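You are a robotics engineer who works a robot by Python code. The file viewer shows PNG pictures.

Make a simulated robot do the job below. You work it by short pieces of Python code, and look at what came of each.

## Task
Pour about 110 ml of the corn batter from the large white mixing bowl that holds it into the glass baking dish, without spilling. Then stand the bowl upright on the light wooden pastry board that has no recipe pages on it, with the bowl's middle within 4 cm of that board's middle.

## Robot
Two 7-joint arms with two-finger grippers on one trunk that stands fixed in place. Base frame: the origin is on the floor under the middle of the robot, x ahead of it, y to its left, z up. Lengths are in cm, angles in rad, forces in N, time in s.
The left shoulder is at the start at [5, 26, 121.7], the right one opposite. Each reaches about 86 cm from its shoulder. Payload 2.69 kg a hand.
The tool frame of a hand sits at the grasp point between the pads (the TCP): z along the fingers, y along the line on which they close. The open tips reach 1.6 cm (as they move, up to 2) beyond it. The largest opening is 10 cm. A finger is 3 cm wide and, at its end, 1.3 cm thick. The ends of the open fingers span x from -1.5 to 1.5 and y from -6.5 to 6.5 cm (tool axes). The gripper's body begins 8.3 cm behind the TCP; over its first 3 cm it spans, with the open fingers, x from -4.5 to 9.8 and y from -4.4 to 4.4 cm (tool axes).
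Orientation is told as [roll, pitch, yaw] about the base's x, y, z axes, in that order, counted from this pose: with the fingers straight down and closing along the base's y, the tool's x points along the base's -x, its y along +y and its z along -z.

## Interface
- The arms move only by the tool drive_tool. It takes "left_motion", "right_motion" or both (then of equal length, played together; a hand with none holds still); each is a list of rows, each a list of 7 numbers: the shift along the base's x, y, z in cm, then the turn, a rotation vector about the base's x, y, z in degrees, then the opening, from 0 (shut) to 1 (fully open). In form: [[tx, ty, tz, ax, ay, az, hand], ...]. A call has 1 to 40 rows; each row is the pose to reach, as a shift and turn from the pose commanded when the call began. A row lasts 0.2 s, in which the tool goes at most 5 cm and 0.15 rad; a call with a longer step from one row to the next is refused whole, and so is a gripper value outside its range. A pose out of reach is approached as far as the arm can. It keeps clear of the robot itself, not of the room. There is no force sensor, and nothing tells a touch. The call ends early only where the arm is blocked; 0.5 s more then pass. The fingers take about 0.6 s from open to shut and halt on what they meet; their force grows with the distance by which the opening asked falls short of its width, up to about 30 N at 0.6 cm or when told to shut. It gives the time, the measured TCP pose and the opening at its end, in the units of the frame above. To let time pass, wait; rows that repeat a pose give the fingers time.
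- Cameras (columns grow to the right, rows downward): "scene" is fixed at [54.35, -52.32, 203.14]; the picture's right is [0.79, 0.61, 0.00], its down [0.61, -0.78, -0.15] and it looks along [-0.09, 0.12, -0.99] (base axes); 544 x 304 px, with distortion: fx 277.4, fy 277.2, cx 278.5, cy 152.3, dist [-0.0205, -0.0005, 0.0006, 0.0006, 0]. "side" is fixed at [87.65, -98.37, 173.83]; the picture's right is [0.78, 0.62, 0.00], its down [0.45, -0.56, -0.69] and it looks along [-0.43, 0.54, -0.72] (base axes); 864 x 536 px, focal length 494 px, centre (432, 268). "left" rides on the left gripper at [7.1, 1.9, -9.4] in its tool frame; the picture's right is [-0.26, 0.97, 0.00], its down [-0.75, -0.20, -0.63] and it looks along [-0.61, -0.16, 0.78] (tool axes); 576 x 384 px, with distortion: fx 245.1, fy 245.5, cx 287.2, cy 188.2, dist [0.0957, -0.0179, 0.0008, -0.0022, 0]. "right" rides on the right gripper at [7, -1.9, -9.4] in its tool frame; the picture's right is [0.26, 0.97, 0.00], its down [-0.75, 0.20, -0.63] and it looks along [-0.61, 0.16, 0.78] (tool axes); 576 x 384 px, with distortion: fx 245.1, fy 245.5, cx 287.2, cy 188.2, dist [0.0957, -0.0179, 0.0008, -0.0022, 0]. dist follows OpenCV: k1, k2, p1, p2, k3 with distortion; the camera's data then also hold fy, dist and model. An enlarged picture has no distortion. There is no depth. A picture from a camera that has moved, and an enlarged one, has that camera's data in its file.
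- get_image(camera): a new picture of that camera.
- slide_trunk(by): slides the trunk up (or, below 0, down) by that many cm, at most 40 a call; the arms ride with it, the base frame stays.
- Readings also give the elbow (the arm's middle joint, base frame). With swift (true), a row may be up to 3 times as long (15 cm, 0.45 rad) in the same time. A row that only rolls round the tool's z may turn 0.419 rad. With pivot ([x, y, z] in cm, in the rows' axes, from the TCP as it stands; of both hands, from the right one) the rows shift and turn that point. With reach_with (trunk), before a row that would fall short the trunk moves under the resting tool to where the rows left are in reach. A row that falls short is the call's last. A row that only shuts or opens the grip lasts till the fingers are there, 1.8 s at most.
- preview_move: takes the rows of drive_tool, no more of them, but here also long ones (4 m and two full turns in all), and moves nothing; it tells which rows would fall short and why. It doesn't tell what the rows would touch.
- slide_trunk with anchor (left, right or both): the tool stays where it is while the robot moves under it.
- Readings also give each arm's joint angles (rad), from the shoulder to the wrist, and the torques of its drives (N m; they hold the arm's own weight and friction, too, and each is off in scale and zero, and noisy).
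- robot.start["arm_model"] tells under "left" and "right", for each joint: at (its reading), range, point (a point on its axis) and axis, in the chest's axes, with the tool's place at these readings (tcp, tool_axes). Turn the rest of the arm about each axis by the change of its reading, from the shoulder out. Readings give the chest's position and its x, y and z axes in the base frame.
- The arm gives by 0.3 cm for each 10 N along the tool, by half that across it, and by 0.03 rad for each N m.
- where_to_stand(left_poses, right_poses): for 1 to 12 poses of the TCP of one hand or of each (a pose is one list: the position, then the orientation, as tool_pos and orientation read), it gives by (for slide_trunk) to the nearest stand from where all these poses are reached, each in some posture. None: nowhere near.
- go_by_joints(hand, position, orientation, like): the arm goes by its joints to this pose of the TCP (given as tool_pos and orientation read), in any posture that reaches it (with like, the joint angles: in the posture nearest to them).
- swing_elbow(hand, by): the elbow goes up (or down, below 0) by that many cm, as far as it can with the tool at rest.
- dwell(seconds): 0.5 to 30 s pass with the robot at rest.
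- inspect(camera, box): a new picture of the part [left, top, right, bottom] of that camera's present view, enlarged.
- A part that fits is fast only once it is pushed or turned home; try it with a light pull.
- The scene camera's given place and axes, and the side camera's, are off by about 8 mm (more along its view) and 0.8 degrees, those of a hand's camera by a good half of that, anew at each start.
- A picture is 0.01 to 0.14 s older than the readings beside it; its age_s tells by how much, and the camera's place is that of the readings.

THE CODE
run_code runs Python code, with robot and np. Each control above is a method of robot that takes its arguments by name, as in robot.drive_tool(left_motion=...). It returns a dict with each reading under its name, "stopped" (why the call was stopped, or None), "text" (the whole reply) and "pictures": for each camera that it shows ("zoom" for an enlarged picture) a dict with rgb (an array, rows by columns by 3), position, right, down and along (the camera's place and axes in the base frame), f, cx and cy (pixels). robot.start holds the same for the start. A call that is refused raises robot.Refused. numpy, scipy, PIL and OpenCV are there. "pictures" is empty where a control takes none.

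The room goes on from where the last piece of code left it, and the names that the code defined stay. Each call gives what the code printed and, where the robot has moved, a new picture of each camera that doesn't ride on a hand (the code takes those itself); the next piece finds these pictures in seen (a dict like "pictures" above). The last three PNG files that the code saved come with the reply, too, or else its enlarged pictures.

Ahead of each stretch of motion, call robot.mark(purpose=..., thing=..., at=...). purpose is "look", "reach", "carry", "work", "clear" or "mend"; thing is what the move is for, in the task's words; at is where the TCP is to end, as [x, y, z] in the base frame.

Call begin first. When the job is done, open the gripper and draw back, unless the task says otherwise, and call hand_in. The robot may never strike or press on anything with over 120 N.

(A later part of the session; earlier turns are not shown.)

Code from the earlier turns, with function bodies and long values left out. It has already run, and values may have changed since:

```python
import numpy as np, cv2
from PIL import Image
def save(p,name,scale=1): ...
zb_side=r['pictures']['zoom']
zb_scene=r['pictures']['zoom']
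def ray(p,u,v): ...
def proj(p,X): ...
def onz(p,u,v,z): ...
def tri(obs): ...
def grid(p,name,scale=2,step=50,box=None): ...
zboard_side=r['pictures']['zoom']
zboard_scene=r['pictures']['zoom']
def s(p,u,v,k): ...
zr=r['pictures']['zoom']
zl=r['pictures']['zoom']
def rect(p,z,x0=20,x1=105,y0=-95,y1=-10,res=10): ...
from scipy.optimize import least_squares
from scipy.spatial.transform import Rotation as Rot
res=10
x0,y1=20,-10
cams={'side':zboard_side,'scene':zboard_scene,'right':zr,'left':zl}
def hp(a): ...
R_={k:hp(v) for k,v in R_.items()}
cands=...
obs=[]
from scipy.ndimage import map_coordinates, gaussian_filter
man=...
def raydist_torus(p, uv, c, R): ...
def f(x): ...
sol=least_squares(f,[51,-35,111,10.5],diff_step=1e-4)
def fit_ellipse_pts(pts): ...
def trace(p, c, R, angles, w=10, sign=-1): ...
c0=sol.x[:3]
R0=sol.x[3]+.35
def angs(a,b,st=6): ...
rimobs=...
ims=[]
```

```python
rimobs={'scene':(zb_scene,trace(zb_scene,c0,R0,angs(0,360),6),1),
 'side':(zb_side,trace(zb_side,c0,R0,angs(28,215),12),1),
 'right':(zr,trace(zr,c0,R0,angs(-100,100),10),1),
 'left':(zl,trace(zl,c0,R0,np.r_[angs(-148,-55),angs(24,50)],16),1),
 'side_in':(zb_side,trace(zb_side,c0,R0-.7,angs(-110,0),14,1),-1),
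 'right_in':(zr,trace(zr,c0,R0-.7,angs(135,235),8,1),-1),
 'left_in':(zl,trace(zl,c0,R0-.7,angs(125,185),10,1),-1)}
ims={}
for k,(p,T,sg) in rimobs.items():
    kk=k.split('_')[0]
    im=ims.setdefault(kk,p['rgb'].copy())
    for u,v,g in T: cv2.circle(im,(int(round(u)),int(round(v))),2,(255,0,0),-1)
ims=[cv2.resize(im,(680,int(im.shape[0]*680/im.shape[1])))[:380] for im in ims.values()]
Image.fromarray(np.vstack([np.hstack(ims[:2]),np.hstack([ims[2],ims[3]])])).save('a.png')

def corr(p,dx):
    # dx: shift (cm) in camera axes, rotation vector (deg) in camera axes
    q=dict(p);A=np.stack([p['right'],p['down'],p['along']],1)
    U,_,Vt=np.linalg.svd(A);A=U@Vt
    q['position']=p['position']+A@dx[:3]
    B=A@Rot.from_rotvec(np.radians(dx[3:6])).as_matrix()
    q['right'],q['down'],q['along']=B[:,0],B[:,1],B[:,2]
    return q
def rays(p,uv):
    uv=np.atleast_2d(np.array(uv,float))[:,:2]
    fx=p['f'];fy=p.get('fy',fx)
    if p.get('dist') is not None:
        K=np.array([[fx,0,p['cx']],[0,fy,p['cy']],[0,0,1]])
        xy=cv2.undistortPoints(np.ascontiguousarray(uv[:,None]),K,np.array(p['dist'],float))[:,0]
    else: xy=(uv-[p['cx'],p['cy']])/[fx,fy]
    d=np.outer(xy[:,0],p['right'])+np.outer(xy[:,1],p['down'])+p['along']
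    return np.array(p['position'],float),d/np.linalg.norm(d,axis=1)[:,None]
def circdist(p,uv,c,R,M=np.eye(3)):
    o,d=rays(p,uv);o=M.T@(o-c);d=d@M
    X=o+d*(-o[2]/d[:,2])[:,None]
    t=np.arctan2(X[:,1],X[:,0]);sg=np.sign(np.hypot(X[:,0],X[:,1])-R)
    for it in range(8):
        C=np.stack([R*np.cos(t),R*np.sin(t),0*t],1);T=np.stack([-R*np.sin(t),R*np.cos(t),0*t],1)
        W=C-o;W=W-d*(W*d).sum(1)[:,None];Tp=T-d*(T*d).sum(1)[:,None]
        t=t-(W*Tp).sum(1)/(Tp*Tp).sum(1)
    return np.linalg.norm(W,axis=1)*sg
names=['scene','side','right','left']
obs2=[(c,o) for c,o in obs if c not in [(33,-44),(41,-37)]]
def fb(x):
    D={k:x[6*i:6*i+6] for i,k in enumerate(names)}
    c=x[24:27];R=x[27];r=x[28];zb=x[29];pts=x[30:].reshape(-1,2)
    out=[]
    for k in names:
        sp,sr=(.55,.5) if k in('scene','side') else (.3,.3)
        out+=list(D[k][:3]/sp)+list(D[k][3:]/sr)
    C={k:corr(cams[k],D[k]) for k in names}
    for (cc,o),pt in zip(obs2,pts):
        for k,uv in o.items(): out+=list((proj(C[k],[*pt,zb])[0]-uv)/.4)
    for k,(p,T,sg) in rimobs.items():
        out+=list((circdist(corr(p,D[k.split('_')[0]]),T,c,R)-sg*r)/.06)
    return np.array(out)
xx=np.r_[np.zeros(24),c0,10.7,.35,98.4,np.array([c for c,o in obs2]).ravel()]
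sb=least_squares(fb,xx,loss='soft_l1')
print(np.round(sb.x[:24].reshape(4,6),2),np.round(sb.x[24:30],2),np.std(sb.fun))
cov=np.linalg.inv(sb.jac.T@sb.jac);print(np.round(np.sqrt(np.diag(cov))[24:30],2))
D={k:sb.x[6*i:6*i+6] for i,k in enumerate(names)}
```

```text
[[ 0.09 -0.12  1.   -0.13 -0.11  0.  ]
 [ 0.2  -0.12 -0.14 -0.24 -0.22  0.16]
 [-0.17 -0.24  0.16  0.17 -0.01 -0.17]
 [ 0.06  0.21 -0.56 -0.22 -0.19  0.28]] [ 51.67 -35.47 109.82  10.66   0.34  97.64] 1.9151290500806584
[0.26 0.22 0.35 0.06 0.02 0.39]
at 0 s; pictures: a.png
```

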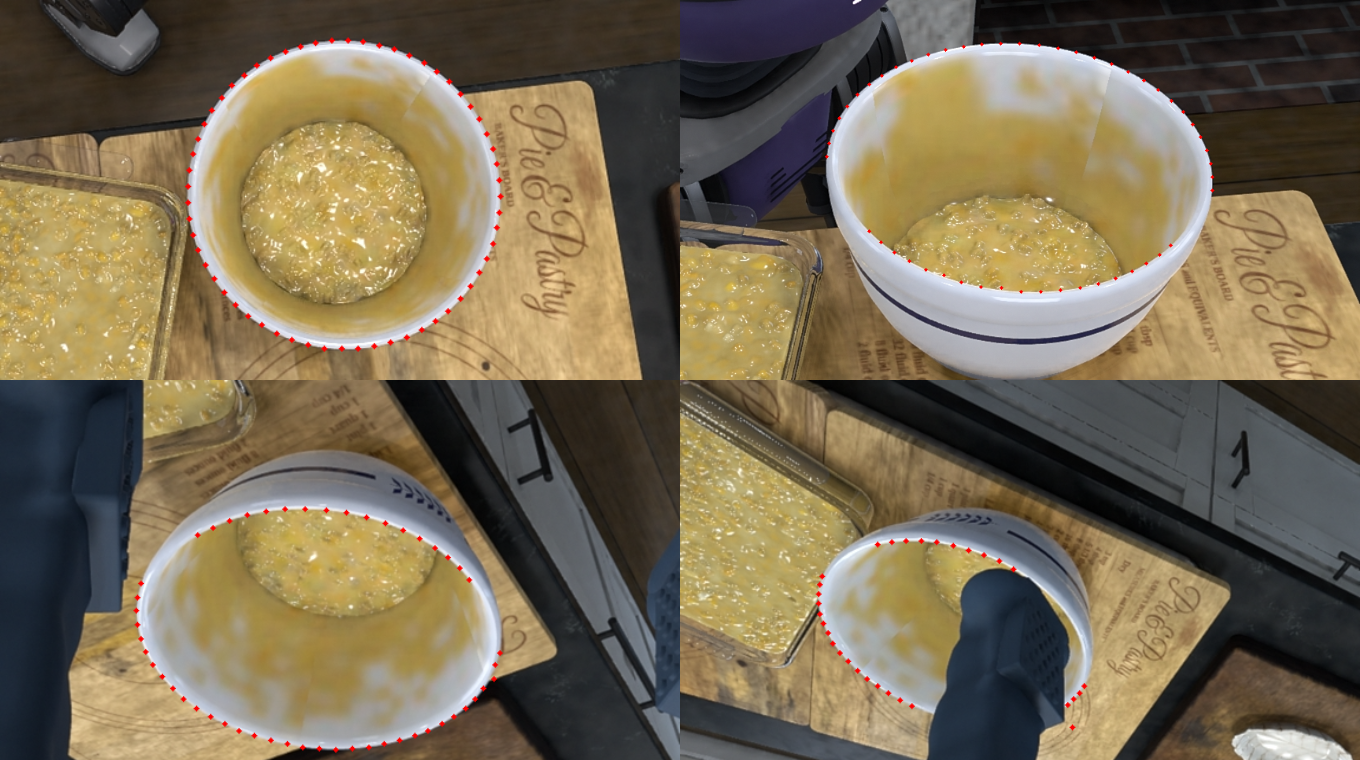

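```python
f_=sb.fun;n0=24+sum(2*len(o) for c,o in obs2)
print('pts',np.round(f_[24:n0],1))
i=n0
for k,(p,T,sg) in rimobs.items():
    print(k,np.round(f_[i:i+len(T)]*.06,2));i+=len(T)
C0=sb.x[24:27].copy();RR=sb.x[27];ZB=sb.x[29]
r=robot.inspect(camera='scene',box=[275,128,327,180]); zs_b=r['pictures']['zoom'];print(r['text'])
r=robot.inspect(camera='side',box=[440,220,540,300]); zd_b=r['pictures']['zoom'];print(r['text'])
r=robot.inspect(camera='right',box=[205,150,305,225]); zr_b=r['pictures']['zoom'];print(r['text'])
grid(zs_b,'a.png',2.4,25);grid(zd_b,'b.png',1.5,50);grid(zr_b,'c.png',2,50)
```

```text
pts [ 0.4 -0.5 -0.3  0.1 -0.   0.3  0.2 -0.1 -0.8  0.3  0.6  0.4 -0.2 -0.4
  0.1  0.3 -0.  -0.1 -0.1 -0.2  0.3  0.3 -0.1 -0.6 -0.1 -0.2  0.2 -0.2
 -0.3  0.1 -1.   0.4  0.2  0.7  1.3 -0.6  0.1 -0.5  0.3  0.4 -0.2 -0.2
  0.9 -0.5 -0.4  0.5  0.4 -0.7 -0.3 -0.3  0.1  0.1  0.1 -0.1 -0.  -0.5
 -0.3  0.1 -0.9  1.2  0.3 -1.9 -0.5  0.7 -0.1  0.7  1.   4.1 -0.4 -0.9
 -0.2  2.5 -0.3 -0.2  0.1  0.5  0.4 -0.4 -0.4  0.1  0.2 -0.1  0.4  0.7
 -0.2 -0.4  0.2 -0.1 -0.1  0.   0.3  0.4  0.1 -0.  -0.2 -0.6  0.3 -0.2
 -0.1  0.1 -0.7 -0.2  0.3  0.   0.4  0.2 -0.2 -0.1]
scene [-0.01 -0.01 -0.01 -0.03 -0.01  0.01 -0.01  0.02  0.    0.01  0.   -0.
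  0.01  0.02  0.02  0.02  0.01  0.01  0.    0.01 -0.   -0.02 -0.    0.
  0.   -0.   -0.   -0.   -0.01  0.   -0.02 -0.02 -0.   -0.02 -0.01  0.02
 -0.01  0.01 -0.01  0.01  0.    0.01  0.    0.01 -0.   -0.    0.01  0.02
 -0.    0.01  0.02  0.    0.02  0.    0.01  0.    0.   -0.01 -0.   -0.01]
side [-0.01 -0.01 -0.    0.    0.02  0.02  0.01  0.01 -0.    0.   -0.01 -0.02
 -0.01 -0.01 -0.01 -0.   -0.01 -0.01 -0.01 -0.02 -0.02 -0.02 -0.02  0.01
  0.02  0.02  0.02  0.01  0.02  0.01 -0.01  0.  ]
right [-0.02 -0.02 -0.   -0.    0.01  0.    0.    0.01 -0.    0.01  0.02 -0.01
  0.   -0.02 -0.02 -0.   -0.01  0.03  0.01  0.02 -0.01  0.   -0.01 -0.01
 -0.01 -0.02 -0.   -0.01  0.    0.01  0.01  0.24 -0.03 -0.01]
left [-0.02 -0.01 -0.01 -0.    0.01 -0.01 -0.   -0.    0.   -0.   -0.02 -0.01
  0.01  0.01 -0.01  0.01  2.    0.01 -0.01 -0.02 -0.03]
side_in [ 0.01  0.01  0.    0.    0.   -0.09  0.01  0.01 -0.1   0.    0.    0.
 -0.01  0.   -0.01 -0.   -0.01 -0.    0.02]
right_in [ 0.   -0.01 -0.01  0.   -0.   -0.    0.    0.01 -0.    0.   -0.02  0.01
 -0.    0.01  0.01  0.    0.  ]
left_in [-0.02  0.01 -0.01  0.01  0.01  0.01 -0.   -0.    0.02  0.01]
5.90 times; it has an f, cx and cy of its own
6.70 times; it has an f, cx and cy of its own
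5.14 times; it has an f, cx and cy of its own
at 0 s; pictures: a.png, b.png, c.png
```

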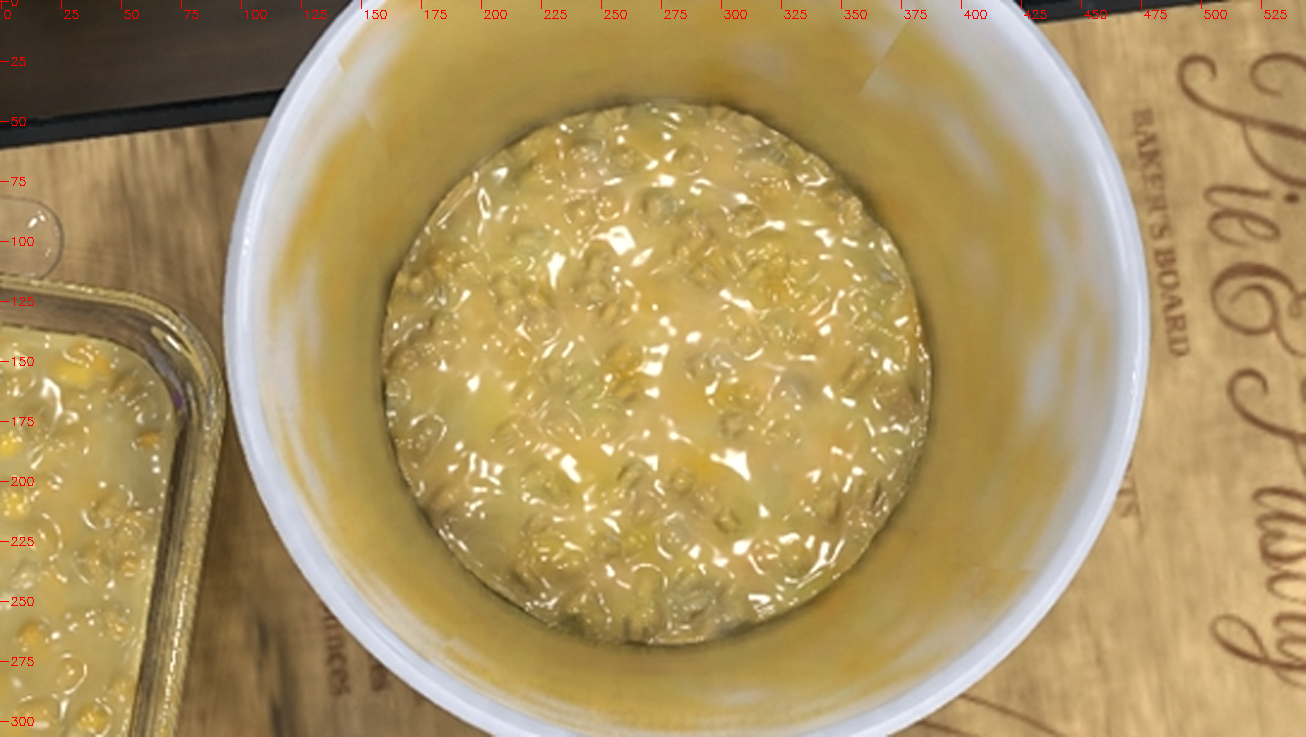

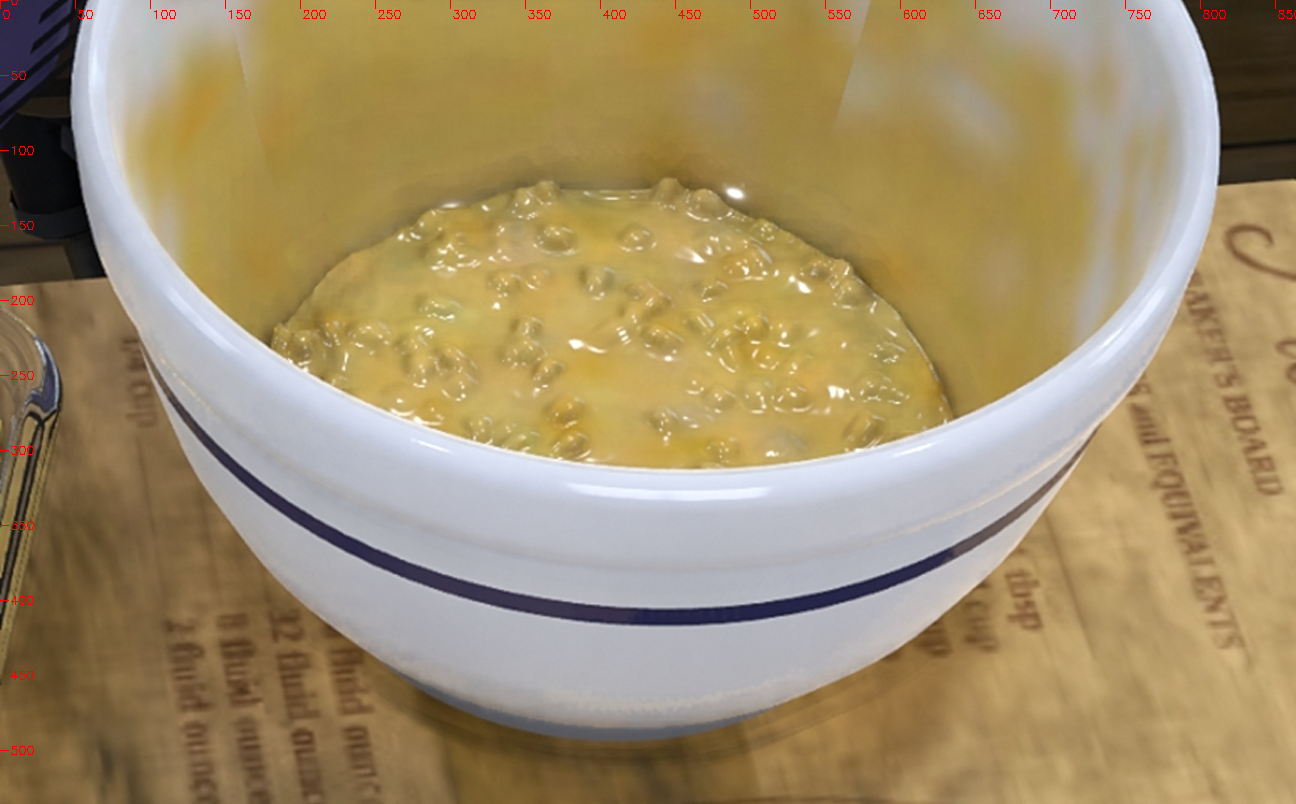

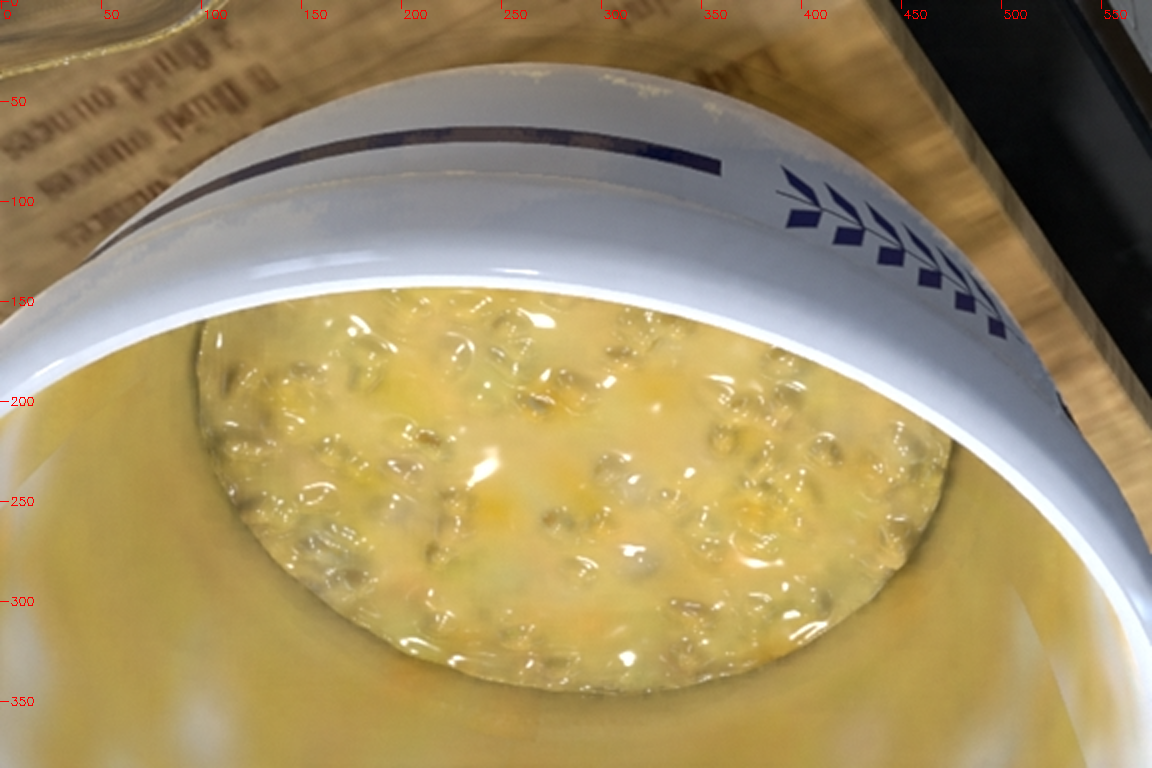

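```python
def S(pts,k): return (np.array(pts,float)+.5)/k-.5
bat={'scene':(zs_b,S([(385,350),(400,270),(470,172),(560,120),(660,102),(760,120),(860,197),(915,295),(931,380),(905,485),(830,582),(750,628),(660,645),(560,627),(470,560),(410,475)],2.4)),
 'side':(zd_b,S([(600,190),(470,205),(350,256),(300,310),(760,217),(880,292),(930,362),(950,410)],1.5)),
 'right':(zr_b,S([(200,350),(203,425),(250,530),(330,608),(440,668),(580,692),(700,682),(800,648),(870,598),(935,515),(951,450)],2))}
def f(x): return np.concatenate([circdist(corr(p,D[k]),uv,x[:3],x[3]) for k,(p,uv) in bat.items()])
sl=least_squares(f,[*C0[:2],101,7]);print(sl.x,np.round(sl.fun,2))
def f(x): return np.concatenate([circdist(corr(p,D[k]),uv,np.r_[C0[:2],x[0]],x[1]) for k,(p,uv) in bat.items()])
sl=least_squares(f,[101,7]);print(sl.x,np.round(sl.fun,2))
# outer silhouette: each ray gives a hyperbola r(z)
import matplotlib; matplotlib.use('Agg'); import matplotlib.pyplot as plt
fig,ax=plt.subplots(figsize=(10,11))
def hyp(p,uv,c,col,M=np.eye(3)):
    o,d=rays(p,uv);o=M.T@(o-c);d=d@M
    zs=np.linspace(-13,1,141)
    Rr=[]
    for dd in d:
        X=o+np.outer((zs-o[2])/dd[2],dd);r=np.hypot(X[:,0],X[:,1]);ax.plot(r,zs,col,lw=.5);Rr.append(r)
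    return zs,np.min(Rr,0)
sil_side=S([(72,100),(80,200),(100,280),(140,350),(170,420),(215,505),(260,570),(310,620),(370,660),(420,688),(480,718),(560,737),(630,740),(700,730),(750,713),(830,686),(900,648),(960,602),(1020,540),(1070,470),(1100,425),(1150,355),(1195,270),(1219,170)],1.5)
sil_r=S([(90,260),(170,185),(270,125),(380,85),(530,63),(650,73),(760,107),(860,170),(950,250),(1020,340),(1065,405)],2)
a=hyp(corr(zd_b,D['side']),sil_side,C0,'r');b=hyp(corr(zr_b,D['right']),sil_r,C0,'b')
ax.plot([0,sl.x[1]],[sl.x[0]-C0[2]]*2,'y');ax.plot([0,12],[ZB-C0[2]]*2,'k')
t=np.linspace(0,6.3,30);ax.plot(RR+.34*np.cos(t),.34*np.sin(t),'k')
ax.set_xlim(0,12);ax.set_ylim(-13,1);ax.set_aspect(1);ax.grid();ax.set_xticks(range(13));ax.set_yticks(range(-13,2));fig.savefig('a.png')
# stripe
st={'side':(zd_b,S([(215,452),(300,519),(400,570),(520,604),(650,618),(800,605),(940,560),(1030,502)],1.5)),'right':(zr_b,S([(200,192),(300,157),(400,138),(500,134),(600,143),(700,162)],2))}
def f(x): return np.concatenate([circdist(corr(p,D[k]),uv,np.r_[C0[:2],x[0]],x[1]) for k,(p,uv) in st.items()])
s2=least_squares(f,[106,10]);print('stripe',s2.x-[C0[2],0],np.round(s2.fun,2))
```

```text
[ 51.74064003 -35.45387937 100.54112123   7.12861281] [-0.02  0.07  0.01 -0.04 -0.    0.08 -0.05 -0.06  0.04 -0.02 -0.01  0.03
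  0.08  0.09 -0.13 -0.1  -0.04 -0.05  0.06  0.    0.06  0.02 -0.07 -0.05
  0.01 -0.    0.01  0.01  0.06 -0.01 -0.03 -0.01 -0.03  0.06  0.05]
[100.56893838   7.12783621] [-0.08 -0.   -0.05 -0.1  -0.03  0.07 -0.02 -0.01  0.1   0.05  0.05  0.08
  0.11  0.1  -0.15 -0.15 -0.08 -0.1  -0.01 -0.07  0.05  0.04 -0.03  0.
 -0.01 -0.01  0.02  0.02  0.09  0.02 -0.    0.02 -0.01  0.07  0.05]
Traceback (most recent call last):
  File "code11", line 11, in <module>
    import matplotlib; matplotlib.use('Agg'); import matplotlib.pyplot as plt
    ^^^^^^^^^^^^^^^^^
ModuleNotFoundError: No module named 'matplotlib'
at 0 s; pictures: none, as the robot has not moved
```

```python
class Plot:
    def __init__(s,x0,x1,y0,y1,k=70,step=1):
        s.x0,s.y1,s.k=x0,y1,k;s.im=np.full((int((y1-y0)*k),int((x1-x0)*k),3),255,np.uint8)
        for x in np.arange(np.ceil(x0/step)*step,x1,step): s.line([x,x],[y0,y1],(220,220,220));cv2.putText(s.im,'%g'%x,(int((x-x0)*k)+2,12),0,.4,(0,0,0),1)
        for y in np.arange(np.ceil(y0/step)*step,y1,step): s.line([x0,x1],[y,y],(220,220,220));cv2.putText(s.im,'%g'%y,(2,int((y1-y)*k)-2),0,.4,(0,0,0),1)
    def line(s,x,y,c,w=1):
        pts=np.stack([(np.array(x)-s.x0)*s.k,(s.y1-np.array(y))*s.k],1)
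        cv2.polylines(s.im,[np.round(np.clip(pts,-1e5,1e5)*16).astype(np.int32)],False,c,w,cv2.LINE_AA,4)
    def dots(s,x,y,c,r=3):
        for a,b in zip(np.atleast_1d(x),np.atleast_1d(y)): cv2.circle(s.im,(int((a-s.x0)*s.k),int((s.y1-b)*s.k)),r,c,-1)
    def save(s,n): Image.fromarray(s.im).save(n)
pl=Plot(0,12.5,-13,1)
def hyp(p,uv,c,col,M=np.eye(3)):
    o,d=rays(p,uv);o=M.T@(o-c);d=d@M
    zs=np.linspace(-13,1,141)
    Rr=[]
    for dd in d:
        X=o+np.outer((zs-o[2])/dd[2],dd);r=np.hypot(X[:,0],X[:,1]);pl.line(r,zs,col);Rr.append(r)
    return zs,np.min(Rr,0)
sil_side=S([(72,100),(80,200),(100,280),(140,350),(170,420),(215,505),(260,570),(310,620),(370,660),(420,688),(480,718),(560,737),(630,740),(700,730),(750,713),(830,686),(900,648),(960,602),(1020,540),(1070,470),(1100,425),(1150,355),(1195,270),(1219,170)],1.5)
sil_r=S([(90,260),(170,185),(270,125),(380,85),(530,63),(650,73),(760,107),(860,170),(950,250),(1020,340),(1065,405)],2)
a=hyp(corr(zd_b,D['side']),sil_side,C0,(255,0,0));b=hyp(corr(zr_b,D['right']),sil_r,C0,(0,0,255))
pl.line([0,sl.x[1]],[sl.x[0]-C0[2]]*2,(200,170,0),2);pl.line([0,12],[ZB-C0[2]]*2,(0,0,0))
t=np.linspace(0,6.3,30);pl.line(RR+.34*np.cos(t),.34*np.sin(t),(0,0,0))
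st={'side':(zd_b,S([(215,452),(300,519),(400,570),(520,604),(650,618),(800,605),(940,560),(1030,502)],1.5)),'right':(zr_b,S([(200,192),(300,157),(400,138),(500,134),(600,143),(700,162)],2))}
def f(x): return np.concatenate([circdist(corr(p,D[k]),uv,np.r_[C0[:2],x[0]],x[1]) for k,(p,uv) in st.items()])
s2=least_squares(f,[106,10]);print('stripe',s2.x-[C0[2],0],np.round(s2.fun,2))
pl.dots(s2.x[1],s2.x[0]-C0[2],(0,150,0),5)
pl.save('a.png')
```

```text
stripe [-4.22553839  9.98859352] [ 0.04  0.02  0.03  0.   -0.   -0.01  0.02  0.02 -0.01 -0.02 -0.01 -0.03
 -0.04 -0.02]
at 0 s; pictures: a.png
```

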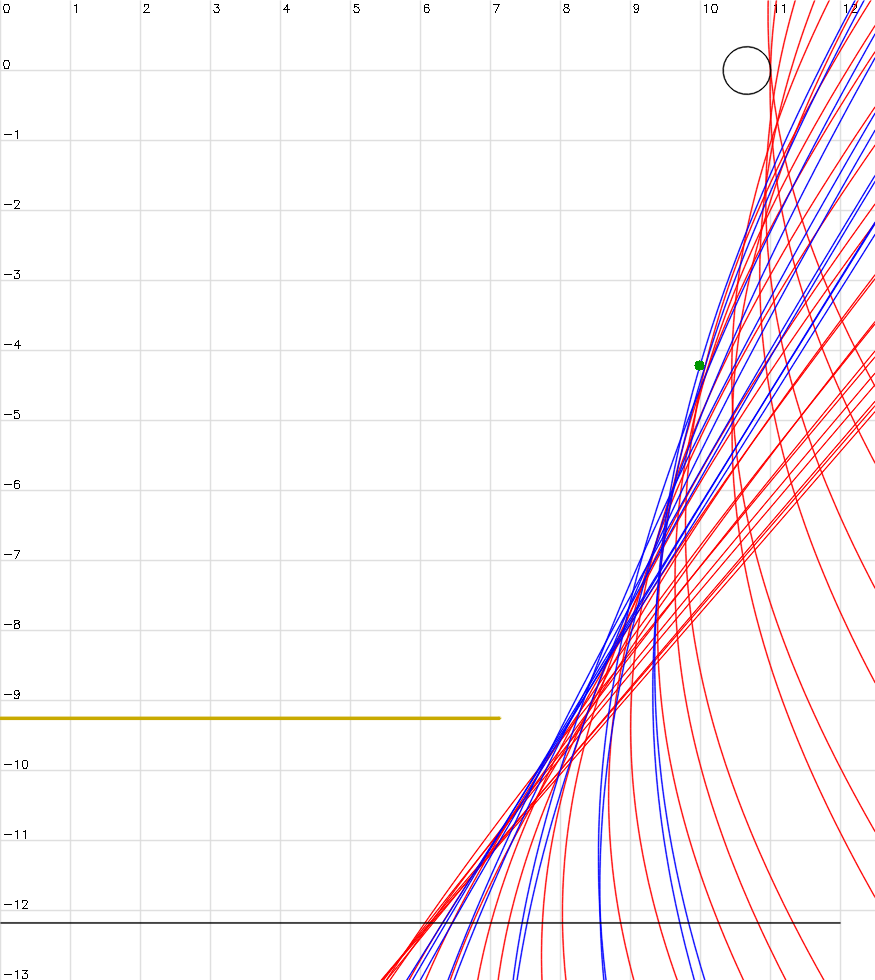

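```python
import time
r=robot.inspect(camera='side',box=[290,235,440,375]); zdish_side=r['pictures']['zoom'];print(r['text'])
r=robot.inspect(camera='scene',box=[200,135,280,232]); zdish_scene=r['pictures']['zoom'];print(r['text'])
r=robot.inspect(camera='side',box=[320,0,560,140]); zg=r['pictures']['zoom'];print(r['text'])
grid(zdish_side,'a.png',1.5,50);grid(zdish_scene,'b.png',2.5,25);grid(zg,'c.png',1.5,50)
```

```text
3.83 times; it has an f, cx and cy of its own
3.16 times; it has an f, cx and cy of its own
3.60 times; it has an f, cx and cy of its own
at 0 s; pictures: a.png, b.png, c.png
```

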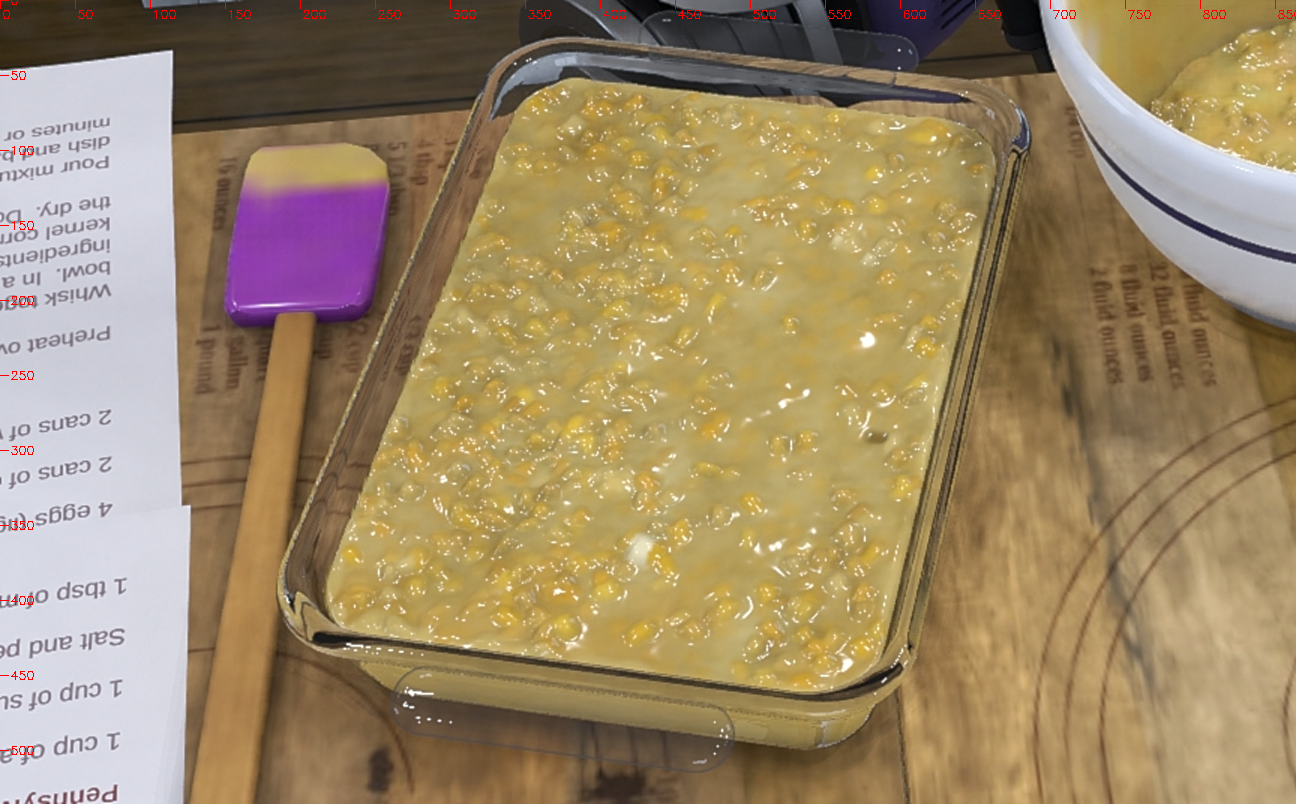

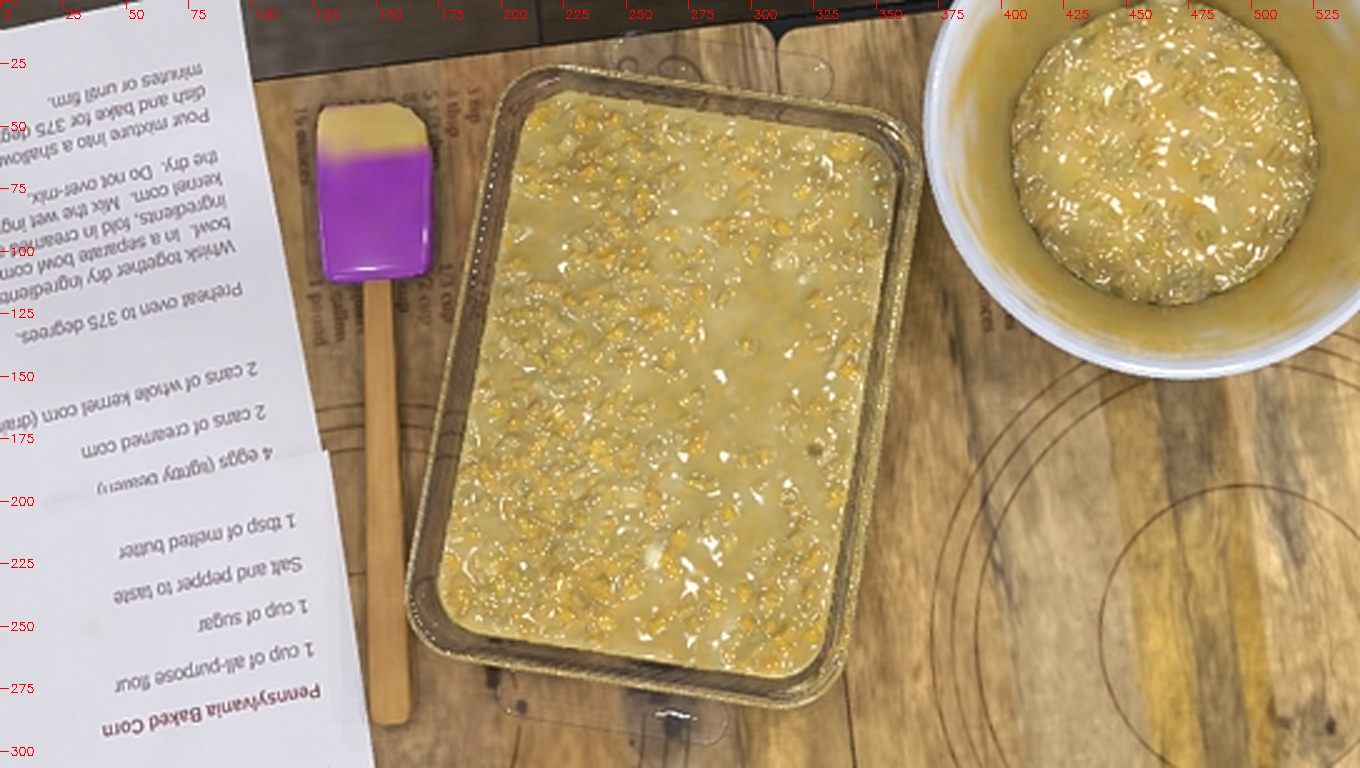

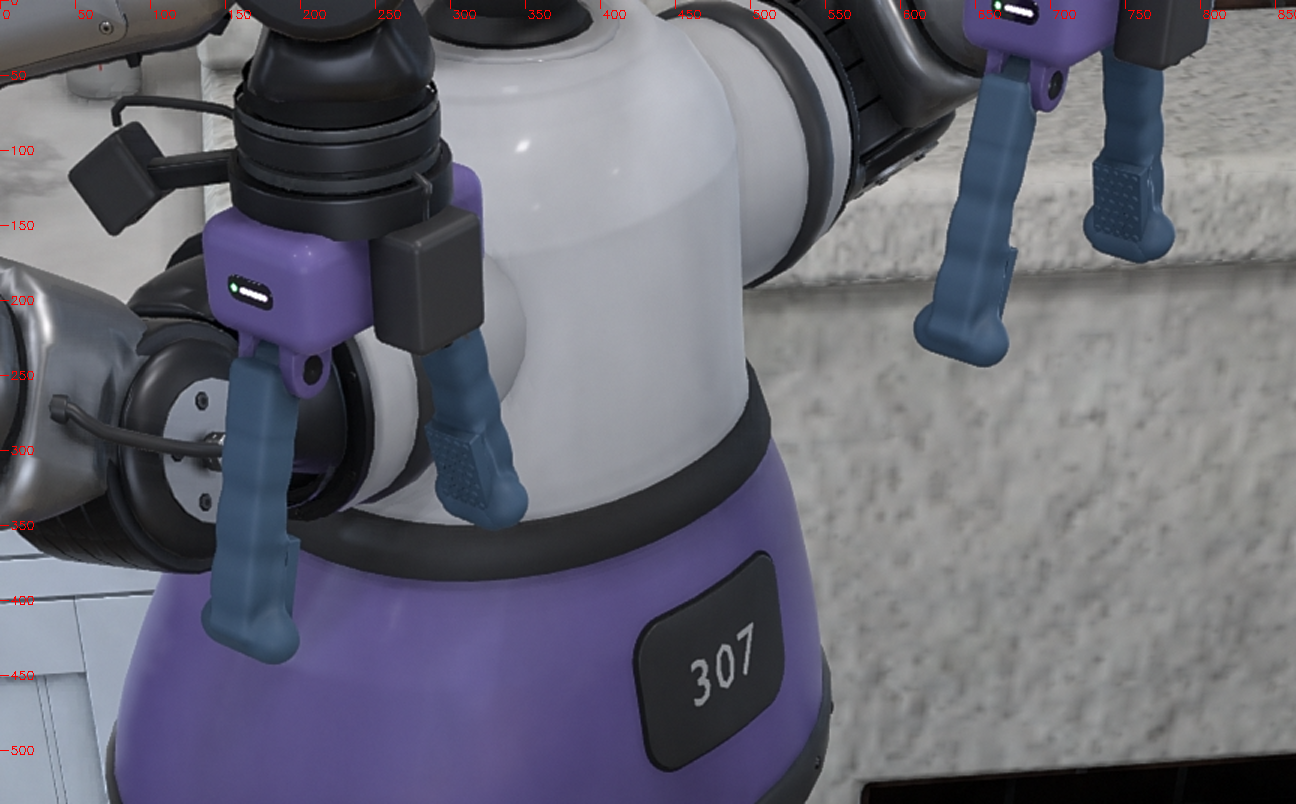

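```python
r=robot.inspect(camera='side',box=[350,55,430,130]); zf=r['pictures']['zoom'];print(r['text'])
grid(zf,'a.png',1.5,50)
cs=corr(zdish_side,D['side']);cc=corr(zdish_scene,D['scene'])
for a,b in [((877,436),(815,451)),((790,324),(746,346)),((640,549),(654,553)),((928,131),(840,150)),((750,502),(728,514))]:
    print(tri([s(cs,*a,1.5),s(cc,*b,2.5)]))
# dish rim: outer silhouettes; intersect planes of the left long edge & far short edge
def line_plane(p,a,b,k):
    o,d=rays(p,S([a,b],k));n=np.cross(d[0],d[1]);return n/np.linalg.norm(n),o
def inter(pl1,pl2,near):
    (n1,o1),(n2,o2)=pl1,pl2;t=np.cross(n1,n2);t/=np.linalg.norm(t)
    return np.linalg.solve(np.array([n1,n2,t]),[n1@o1,n2@o2,t@near]),t
print('far edge',inter(line_plane(cs,(620,41),(950,75),1.5),line_plane(cc,(600,67),(860,104),2.5),np.array([33,-47,102])))
print('left edge',inter(line_plane(cs,(470,115),(300,520),1.5),line_plane(cc,(490,130),(412,550),2.5),np.array([31,-62,102])))
for z in (102.7,):
    print([np.round(onz(cc,*S(q,2.5),z),1) for q in [(490,130),(412,550),(600,67),(860,104),(918,190),(850,640),(470,668),(760,707)]])
print('batter',[np.round(onz(cc,*S(q,2.5),100.8),1) for q in [(518,140),(442,570),(600,94),(850,131),(893,190),(824,620),(490,636),(760,677)]])
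cb=corr(zboard_scene,D['scene'])
def L2(p,a,b,k,z): return onz(p,*S(a,k),z)[:2],onz(p,*S(b,k),z)[:2]
def X2(l1,l2):
    t=np.linalg.solve(np.stack([l1[1]-l1[0],l2[0]-l2[1]],1),l2[0]-l1[0]);return l1[0]+t[0]*(l1[1]-l1[0])
top=L2(cb,(400,102),(810,52),2.5,ZB);rt=L2(cb,(836,75),(930,630),2.5,ZB);bot=L2(cb,(470,708),(915,650),2.5,ZB);lf=L2(cb,(383,115),(444,690),2.5,ZB)
cor=np.array([X2(top,rt),X2(rt,bot),X2(bot,lf),X2(lf,top)]);print(cor,cor.mean(0),np.linalg.norm(cor-np.roll(cor,1,0),axis=1))
BM=cor.mean(0)
```

```text
7.15 times; it has an f, cx and cy of its own
(array([ 47.56165885, -56.36788419, 101.70271295]), [0.0, 0.0])
(array([ 42.12900339, -54.57183446, 101.74282841]), [0.03, 0.03])
(array([ 44.66005758, -64.40198697, 101.67265955]), [0.0, 0.0])
(array([ 39.95064815, -44.81965186, 101.8891907 ]), [0.08, 0.08])
(array([ 46.22197532, -60.98224651, 101.84524251]), [0.0, 0.0])
far edge (array([ 32.70883468, -46.49356169, 102.68116448]), array([-0.86908759, -0.49464415, -0.00373099]))
left edge (array([ 31.06478437, -61.96645623, 102.37307165]), array([ 0.48892657, -0.87230094, -0.00647205]))
[array([ 26.7, -54.1, 102.7]), array([ 36.1, -70.8, 102.7]), array([ 28.8, -48.7, 102.7]), array([ 39.4, -42.7, 102.7]), array([ 44. , -44.2, 102.7]), array([ 54. , -61.9, 102.7]), array([ 41.5, -73.2, 102.7]), array([ 52.7, -66.6, 102.7])]
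batter [array([ 27.5, -53.7, 100.8]), array([ 37.4, -71. , 100.8]), array([ 29.2, -49.6, 100.8]), array([ 39.5, -43.8, 100.8]), array([ 42.9, -44.7, 100.8]), array([ 52.5, -62.1, 100.8]), array([ 41.1, -71.9, 100.8]), array([ 51.8, -65.8, 100.8])]
[[ 61.46315968 -13.5083492 ]
 [ 97.50384404 -49.59454355]
 [ 68.9088839  -78.15622581]
 [ 33.06483345 -41.87307527]] [ 65.23518027 -45.78304846] [40.13754623 51.0014152  40.41585629 51.00257804]
at 0 s; pictures: a.png
```

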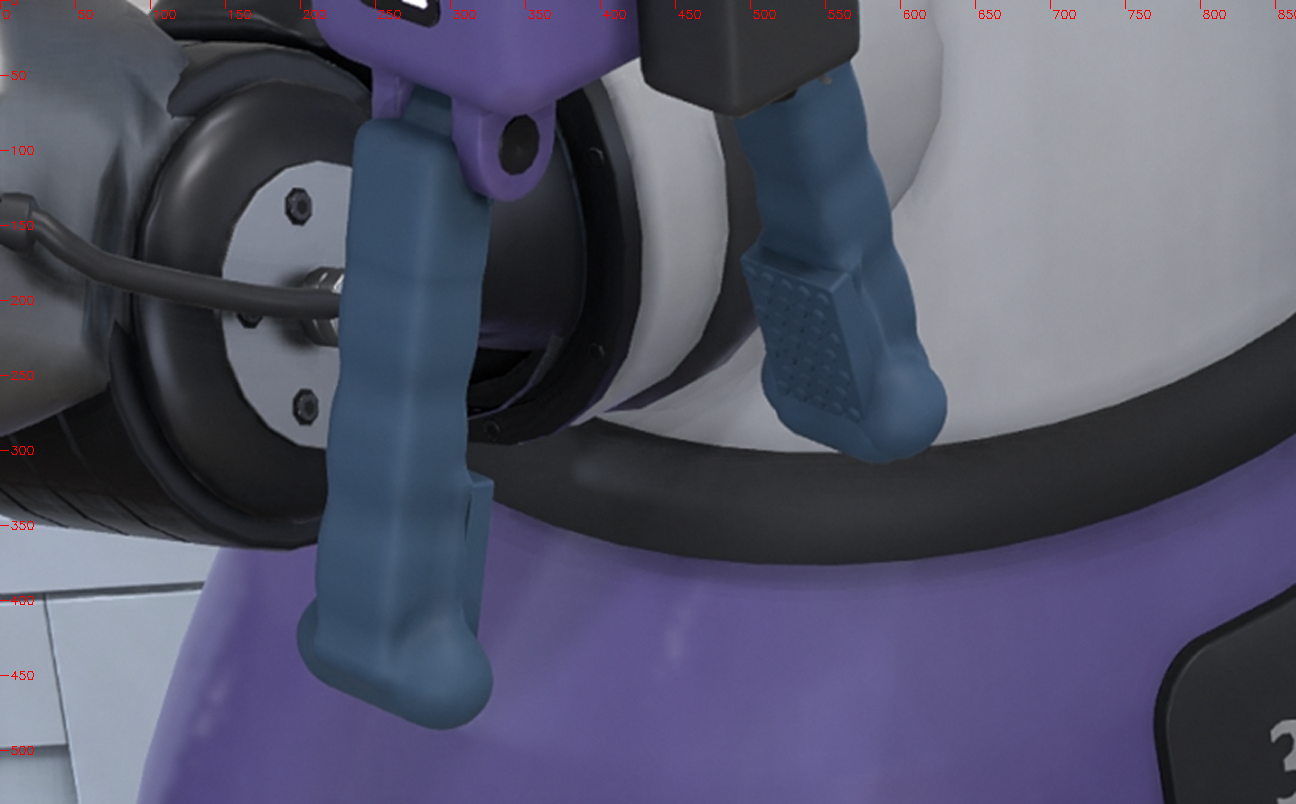

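```python
r=robot.inspect(camera='right',box=[330,150,500,380]); zf2=r['pictures']['zoom'];print(r['text'])
grid(zf2,'a.png',2.2,25)
r=robot.inspect(camera='right',box=[40,90,240,380]); zf3=r['pictures']['zoom'];print(r['text'])
grid(zf3,'b.png',2.2,25)
```

```text
1.74 times; it has an f, cx and cy of its own
1.38 times; it has an f, cx and cy of its own
at 0 s; pictures: a.png, b.png
```

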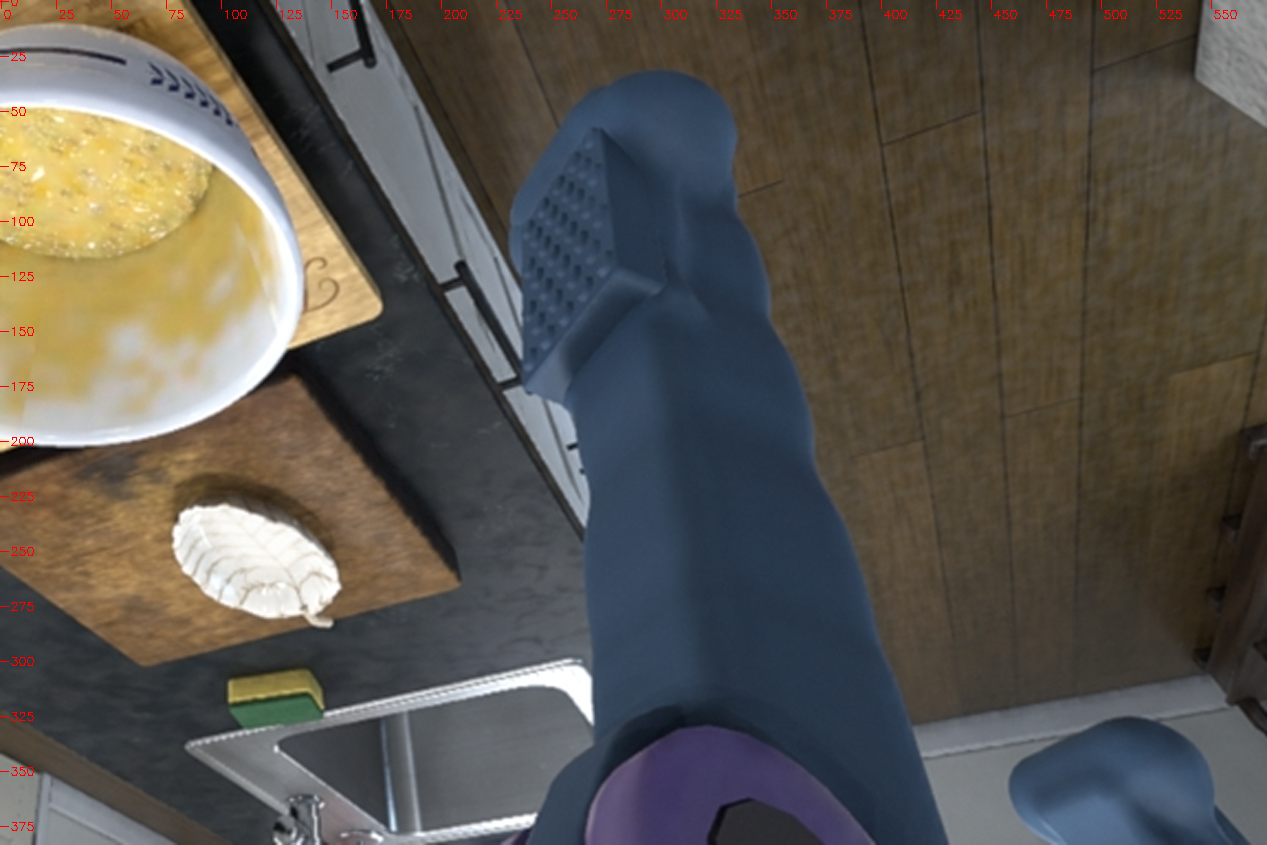

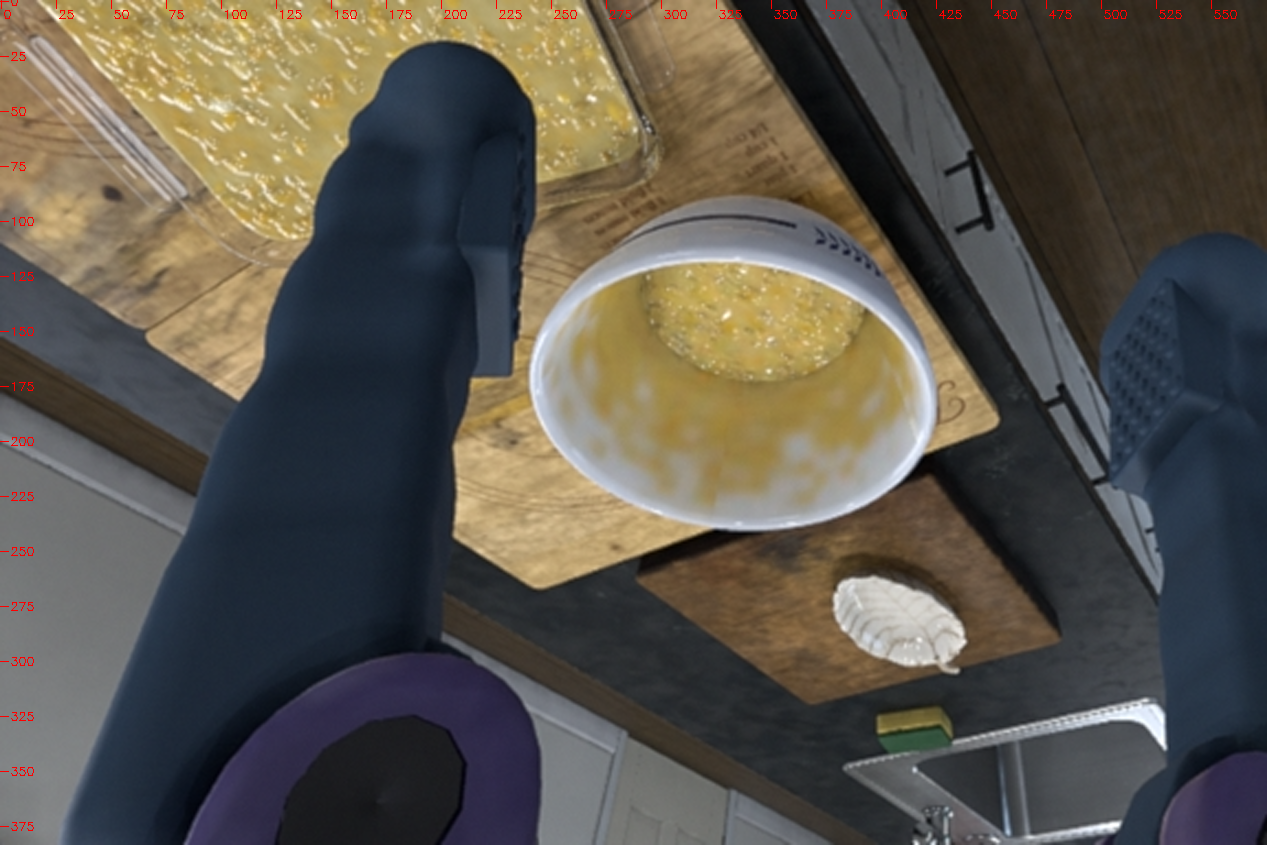

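```python
R_down=np.array([[-1,0,0],[0,1,0],[0,0,-1.]]).T
def ori2R(o): return Rot.from_euler('xyz',o).as_matrix()@R_down
def R2ori(R): return Rot.from_matrix(R@R_down.T).as_euler('xyz')
p0=np.array(robot.start['right_tool_pos']);Rr0=ori2R(robot.start['right_orientation'])
c1=corr(zf2,D['right']);c2=corr(zf,D['side'])
for nm,a,b in [('up+x',(615,268),(830,293)),('up-x',(524,390),(743,257)),('low+x',(600,127),(864,420))]:
    X,e=tri([s(c1,*a,2.2),s(c2,*b,1.5)]);print(nm,Rr0.T@(X-p0),e)
    o,d=ray(*s(zf2,*a,2.2));o=Rr0.T@(o-p0);d=Rr0.T@d
    for xx_ in (1.0,-1.0): print('   ',np.round(o+d*(xx_-o[0])/d[0],2))
X,e=tri([s(corr(zf3,D['right']),373,795,2.2),s(c2,519,143,1.5)]);print('hinge',Rr0.T@(X-p0),e)
# arm model FK
AM=robot.start['arm_model']['right']
def fk(q,chest=np.array([0,0,121.7]),full=False):
    R=np.eye(3);t=np.zeros(3);pts=[];axs=[]
    for qi,q0,p,a in zip(q,AM['at'],AM['point'],AM['axis']):
        p=np.array(p);a=np.array(a)/np.linalg.norm(a)
        pts.append(R@p+t+chest);axs.append(R@a)
        Ri=Rot.from_rotvec(a*(qi-q0)).as_matrix()
        t=R@(p-Ri@p)+t;R=R@Ri
    P=R@np.array(AM['tcp'])+t+chest;Rt=R@np.array(AM['tool_axes']).T
    return (P,Rt,np.array(pts),np.array(axs)) if full else (P,Rt)
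print(fk(robot.start['right_joint angles'],full=True))
```

```text
up+x [ 0.15632669  5.06081836 -1.3442257 ] [0.21, 0.21]
    [ 1.    4.21 -2.53]
    [-1.    6.31 -0.18]
up-x [ 0.10340951  3.06721986 -3.11797884] [0.16, 0.16]
    [ 1.    2.6  -4.38]
    [-1.    4.15 -2.67]
low+x [0.27564478 5.88519839 1.48037812] [0.28, 0.28]
    [1.   5.04 0.17]
    [-1.    7.42  3.44]
hinge [-0.81111314 -3.70828033 -7.34783186] [0.45, 0.45]
(array([ 27.24454153, -35.2196646 , 128.37099697]), array([[-9.99999910e-01,  4.53213574e-04, -4.84650486e-04],
       [ 4.53307032e-04,  1.00000000e+00, -1.92688248e-04],
       [ 4.84563158e-04, -1.92957924e-04, -9.99999869e-01]]), array([[  5.        , -19.14      , 121.7       ],
       [  5.        , -26.        , 121.7       ],
       [  3.75732523, -34.37258624, 126.82755878],
       [  2.46548301, -53.46874048, 139.9203903 ],
       [ 10.77758067, -48.48449094, 143.77037589],
       [ 27.25652687, -35.2157142 , 148.87099309],
       [ 27.25331129, -35.21677421, 143.37099413]]), array([[ 0.00000000e+00, -1.00000000e+00,  0.00000000e+00],
       [-9.72047549e-01,  0.00000000e+00, -2.34784076e-01],
       [-1.25161833e-01, -8.46075254e-01,  5.18161345e-01],
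       [-5.89821975e-01,  4.83350831e-01,  6.46901857e-01],
       [ 7.57058492e-01,  6.09808793e-01,  2.34511570e-01],
       [-6.27326193e-01,  7.78756595e-01,  1.16676156e-04],
       [-4.84650483e-04, -1.92688247e-04, -9.99999864e-01]]))
at 0 s; pictures: none, as the robot has not moved
```

```python
DISH_BOXES={'near':[300,300,420,372],'far':[318,240,438,312]}
base={}
for k,b in DISH_BOXES.items():
    base[k]=robot.inspect(camera='side',box=b)['pictures']['zoom']
base['all']=zdish_side
ez=np.array([0,0,1.])
def Rz(d): return Rot.from_euler('z',d,degrees=True).as_matrix()
def Rx(d): return Rot.from_euler('x',d,degrees=True).as_matrix()
ALPHA=19
Rg=Rx(-ALPHA)@R_down
print('tool axes',np.round(Rg,2))
Pg=C0+np.array([0,9.38,-5.0])
DC=np.array([40.4,-58.1])
OUT=np.array([(10.66,.34),(11,0),(10.9,-1.2),(10.6,-2.5),(10,-4.2),(9.45,-6),(8.7,-8),(8.05,-9.25),(7.6,-10),(6.1,-12.18),(0,-12.18)])
def lowest(th): 
    t=np.radians(th);return (-OUT[:,0]*np.sin(t)+OUT[:,1]*np.cos(t)).min()
def bowlpose(th,lipxy,zlow):
    Rb=Rx(th);c=np.r_[lipxy,0]-Rb@np.array([0,-10.66,0]);c[2]=zlow-lowest(th);return c,Rb
def tool_from_bowl(c,Rb): return c+Rb@(Pg-C0),Rb@Rg
def row(P,R,P0,R0,g): return [*map(float,P-P0),*map(float,np.degrees(Rot.from_matrix(R@R0.T).as_rotvec())),float(g)]
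Ppre=Pg-Rg[:,2]*9
way=[(Ppre,Rg),(Pg,Rg),(Pg+ez*8,Rg)]
for th in (20,45,60,75):
    way.append(tool_from_bowl(*bowlpose(th,DC+[0,1],105.3)))
way+=[tool_from_bowl(*bowlpose(30,DC+[0,1],105.3)),(np.r_[BM,C0[2]+6]+Pg-C0,Rg),(np.r_[BM,C0[2]]+Pg-C0,Rg),(np.r_[BM,C0[2]]+Pg-C0-Rg[:,2]*12,Rg)]
for P_,R__ in way: print(np.round(P_,1),np.round(R2ori(R__),2))
r=robot.preview_move(right_motion=[row(P_,R__,p0,Rr0,.5) for P_,R__ in way]);print(r['text'])
save(base['near'],'a.png',1.5)
```

```text
tool axes [[-1.    0.    0.  ]
 [ 0.    0.95 -0.33]
 [ 0.   -0.33 -0.95]]
[ 51.7 -23.2 113.3] [-0.33  0.    0.  ]
[ 51.7 -26.1 104.8] [-0.33  0.    0.  ]
[ 51.7 -26.1 112.8] [-0.33  0.    0.  ]
[ 40.4 -36.6 117.3] [0.02 0.   0.  ]
[ 40.4 -39.4 121.3] [0.45 0.   0.  ]
[ 40.4 -42.7 122.5] [0.72 0.   0.  ]
[ 40.4 -47.1 124. ] [0.98 0.   0.  ]
[ 40.4 -37.2 119.3] [0.19 0.   0.  ]
[ 65.2 -36.4 110.8] [-0.33  0.    0.  ]
[ 65.2 -36.4 104.8] [-0.33  0.    0.  ]
[ 65.2 -32.5 116.2] [-0.33  0.    0.  ]
right hand would fall short: row 1, 9, 10, 11 (row 1: joint 1, 2 at its end (1 is at the shoulder); short by 0.8 cm and 0.017 rad; another posture of the arm reaches the last pose; with reach_with the robot looks for a place from which the rows are in reach)
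at 0 s; pictures: scene, side, a.png
```

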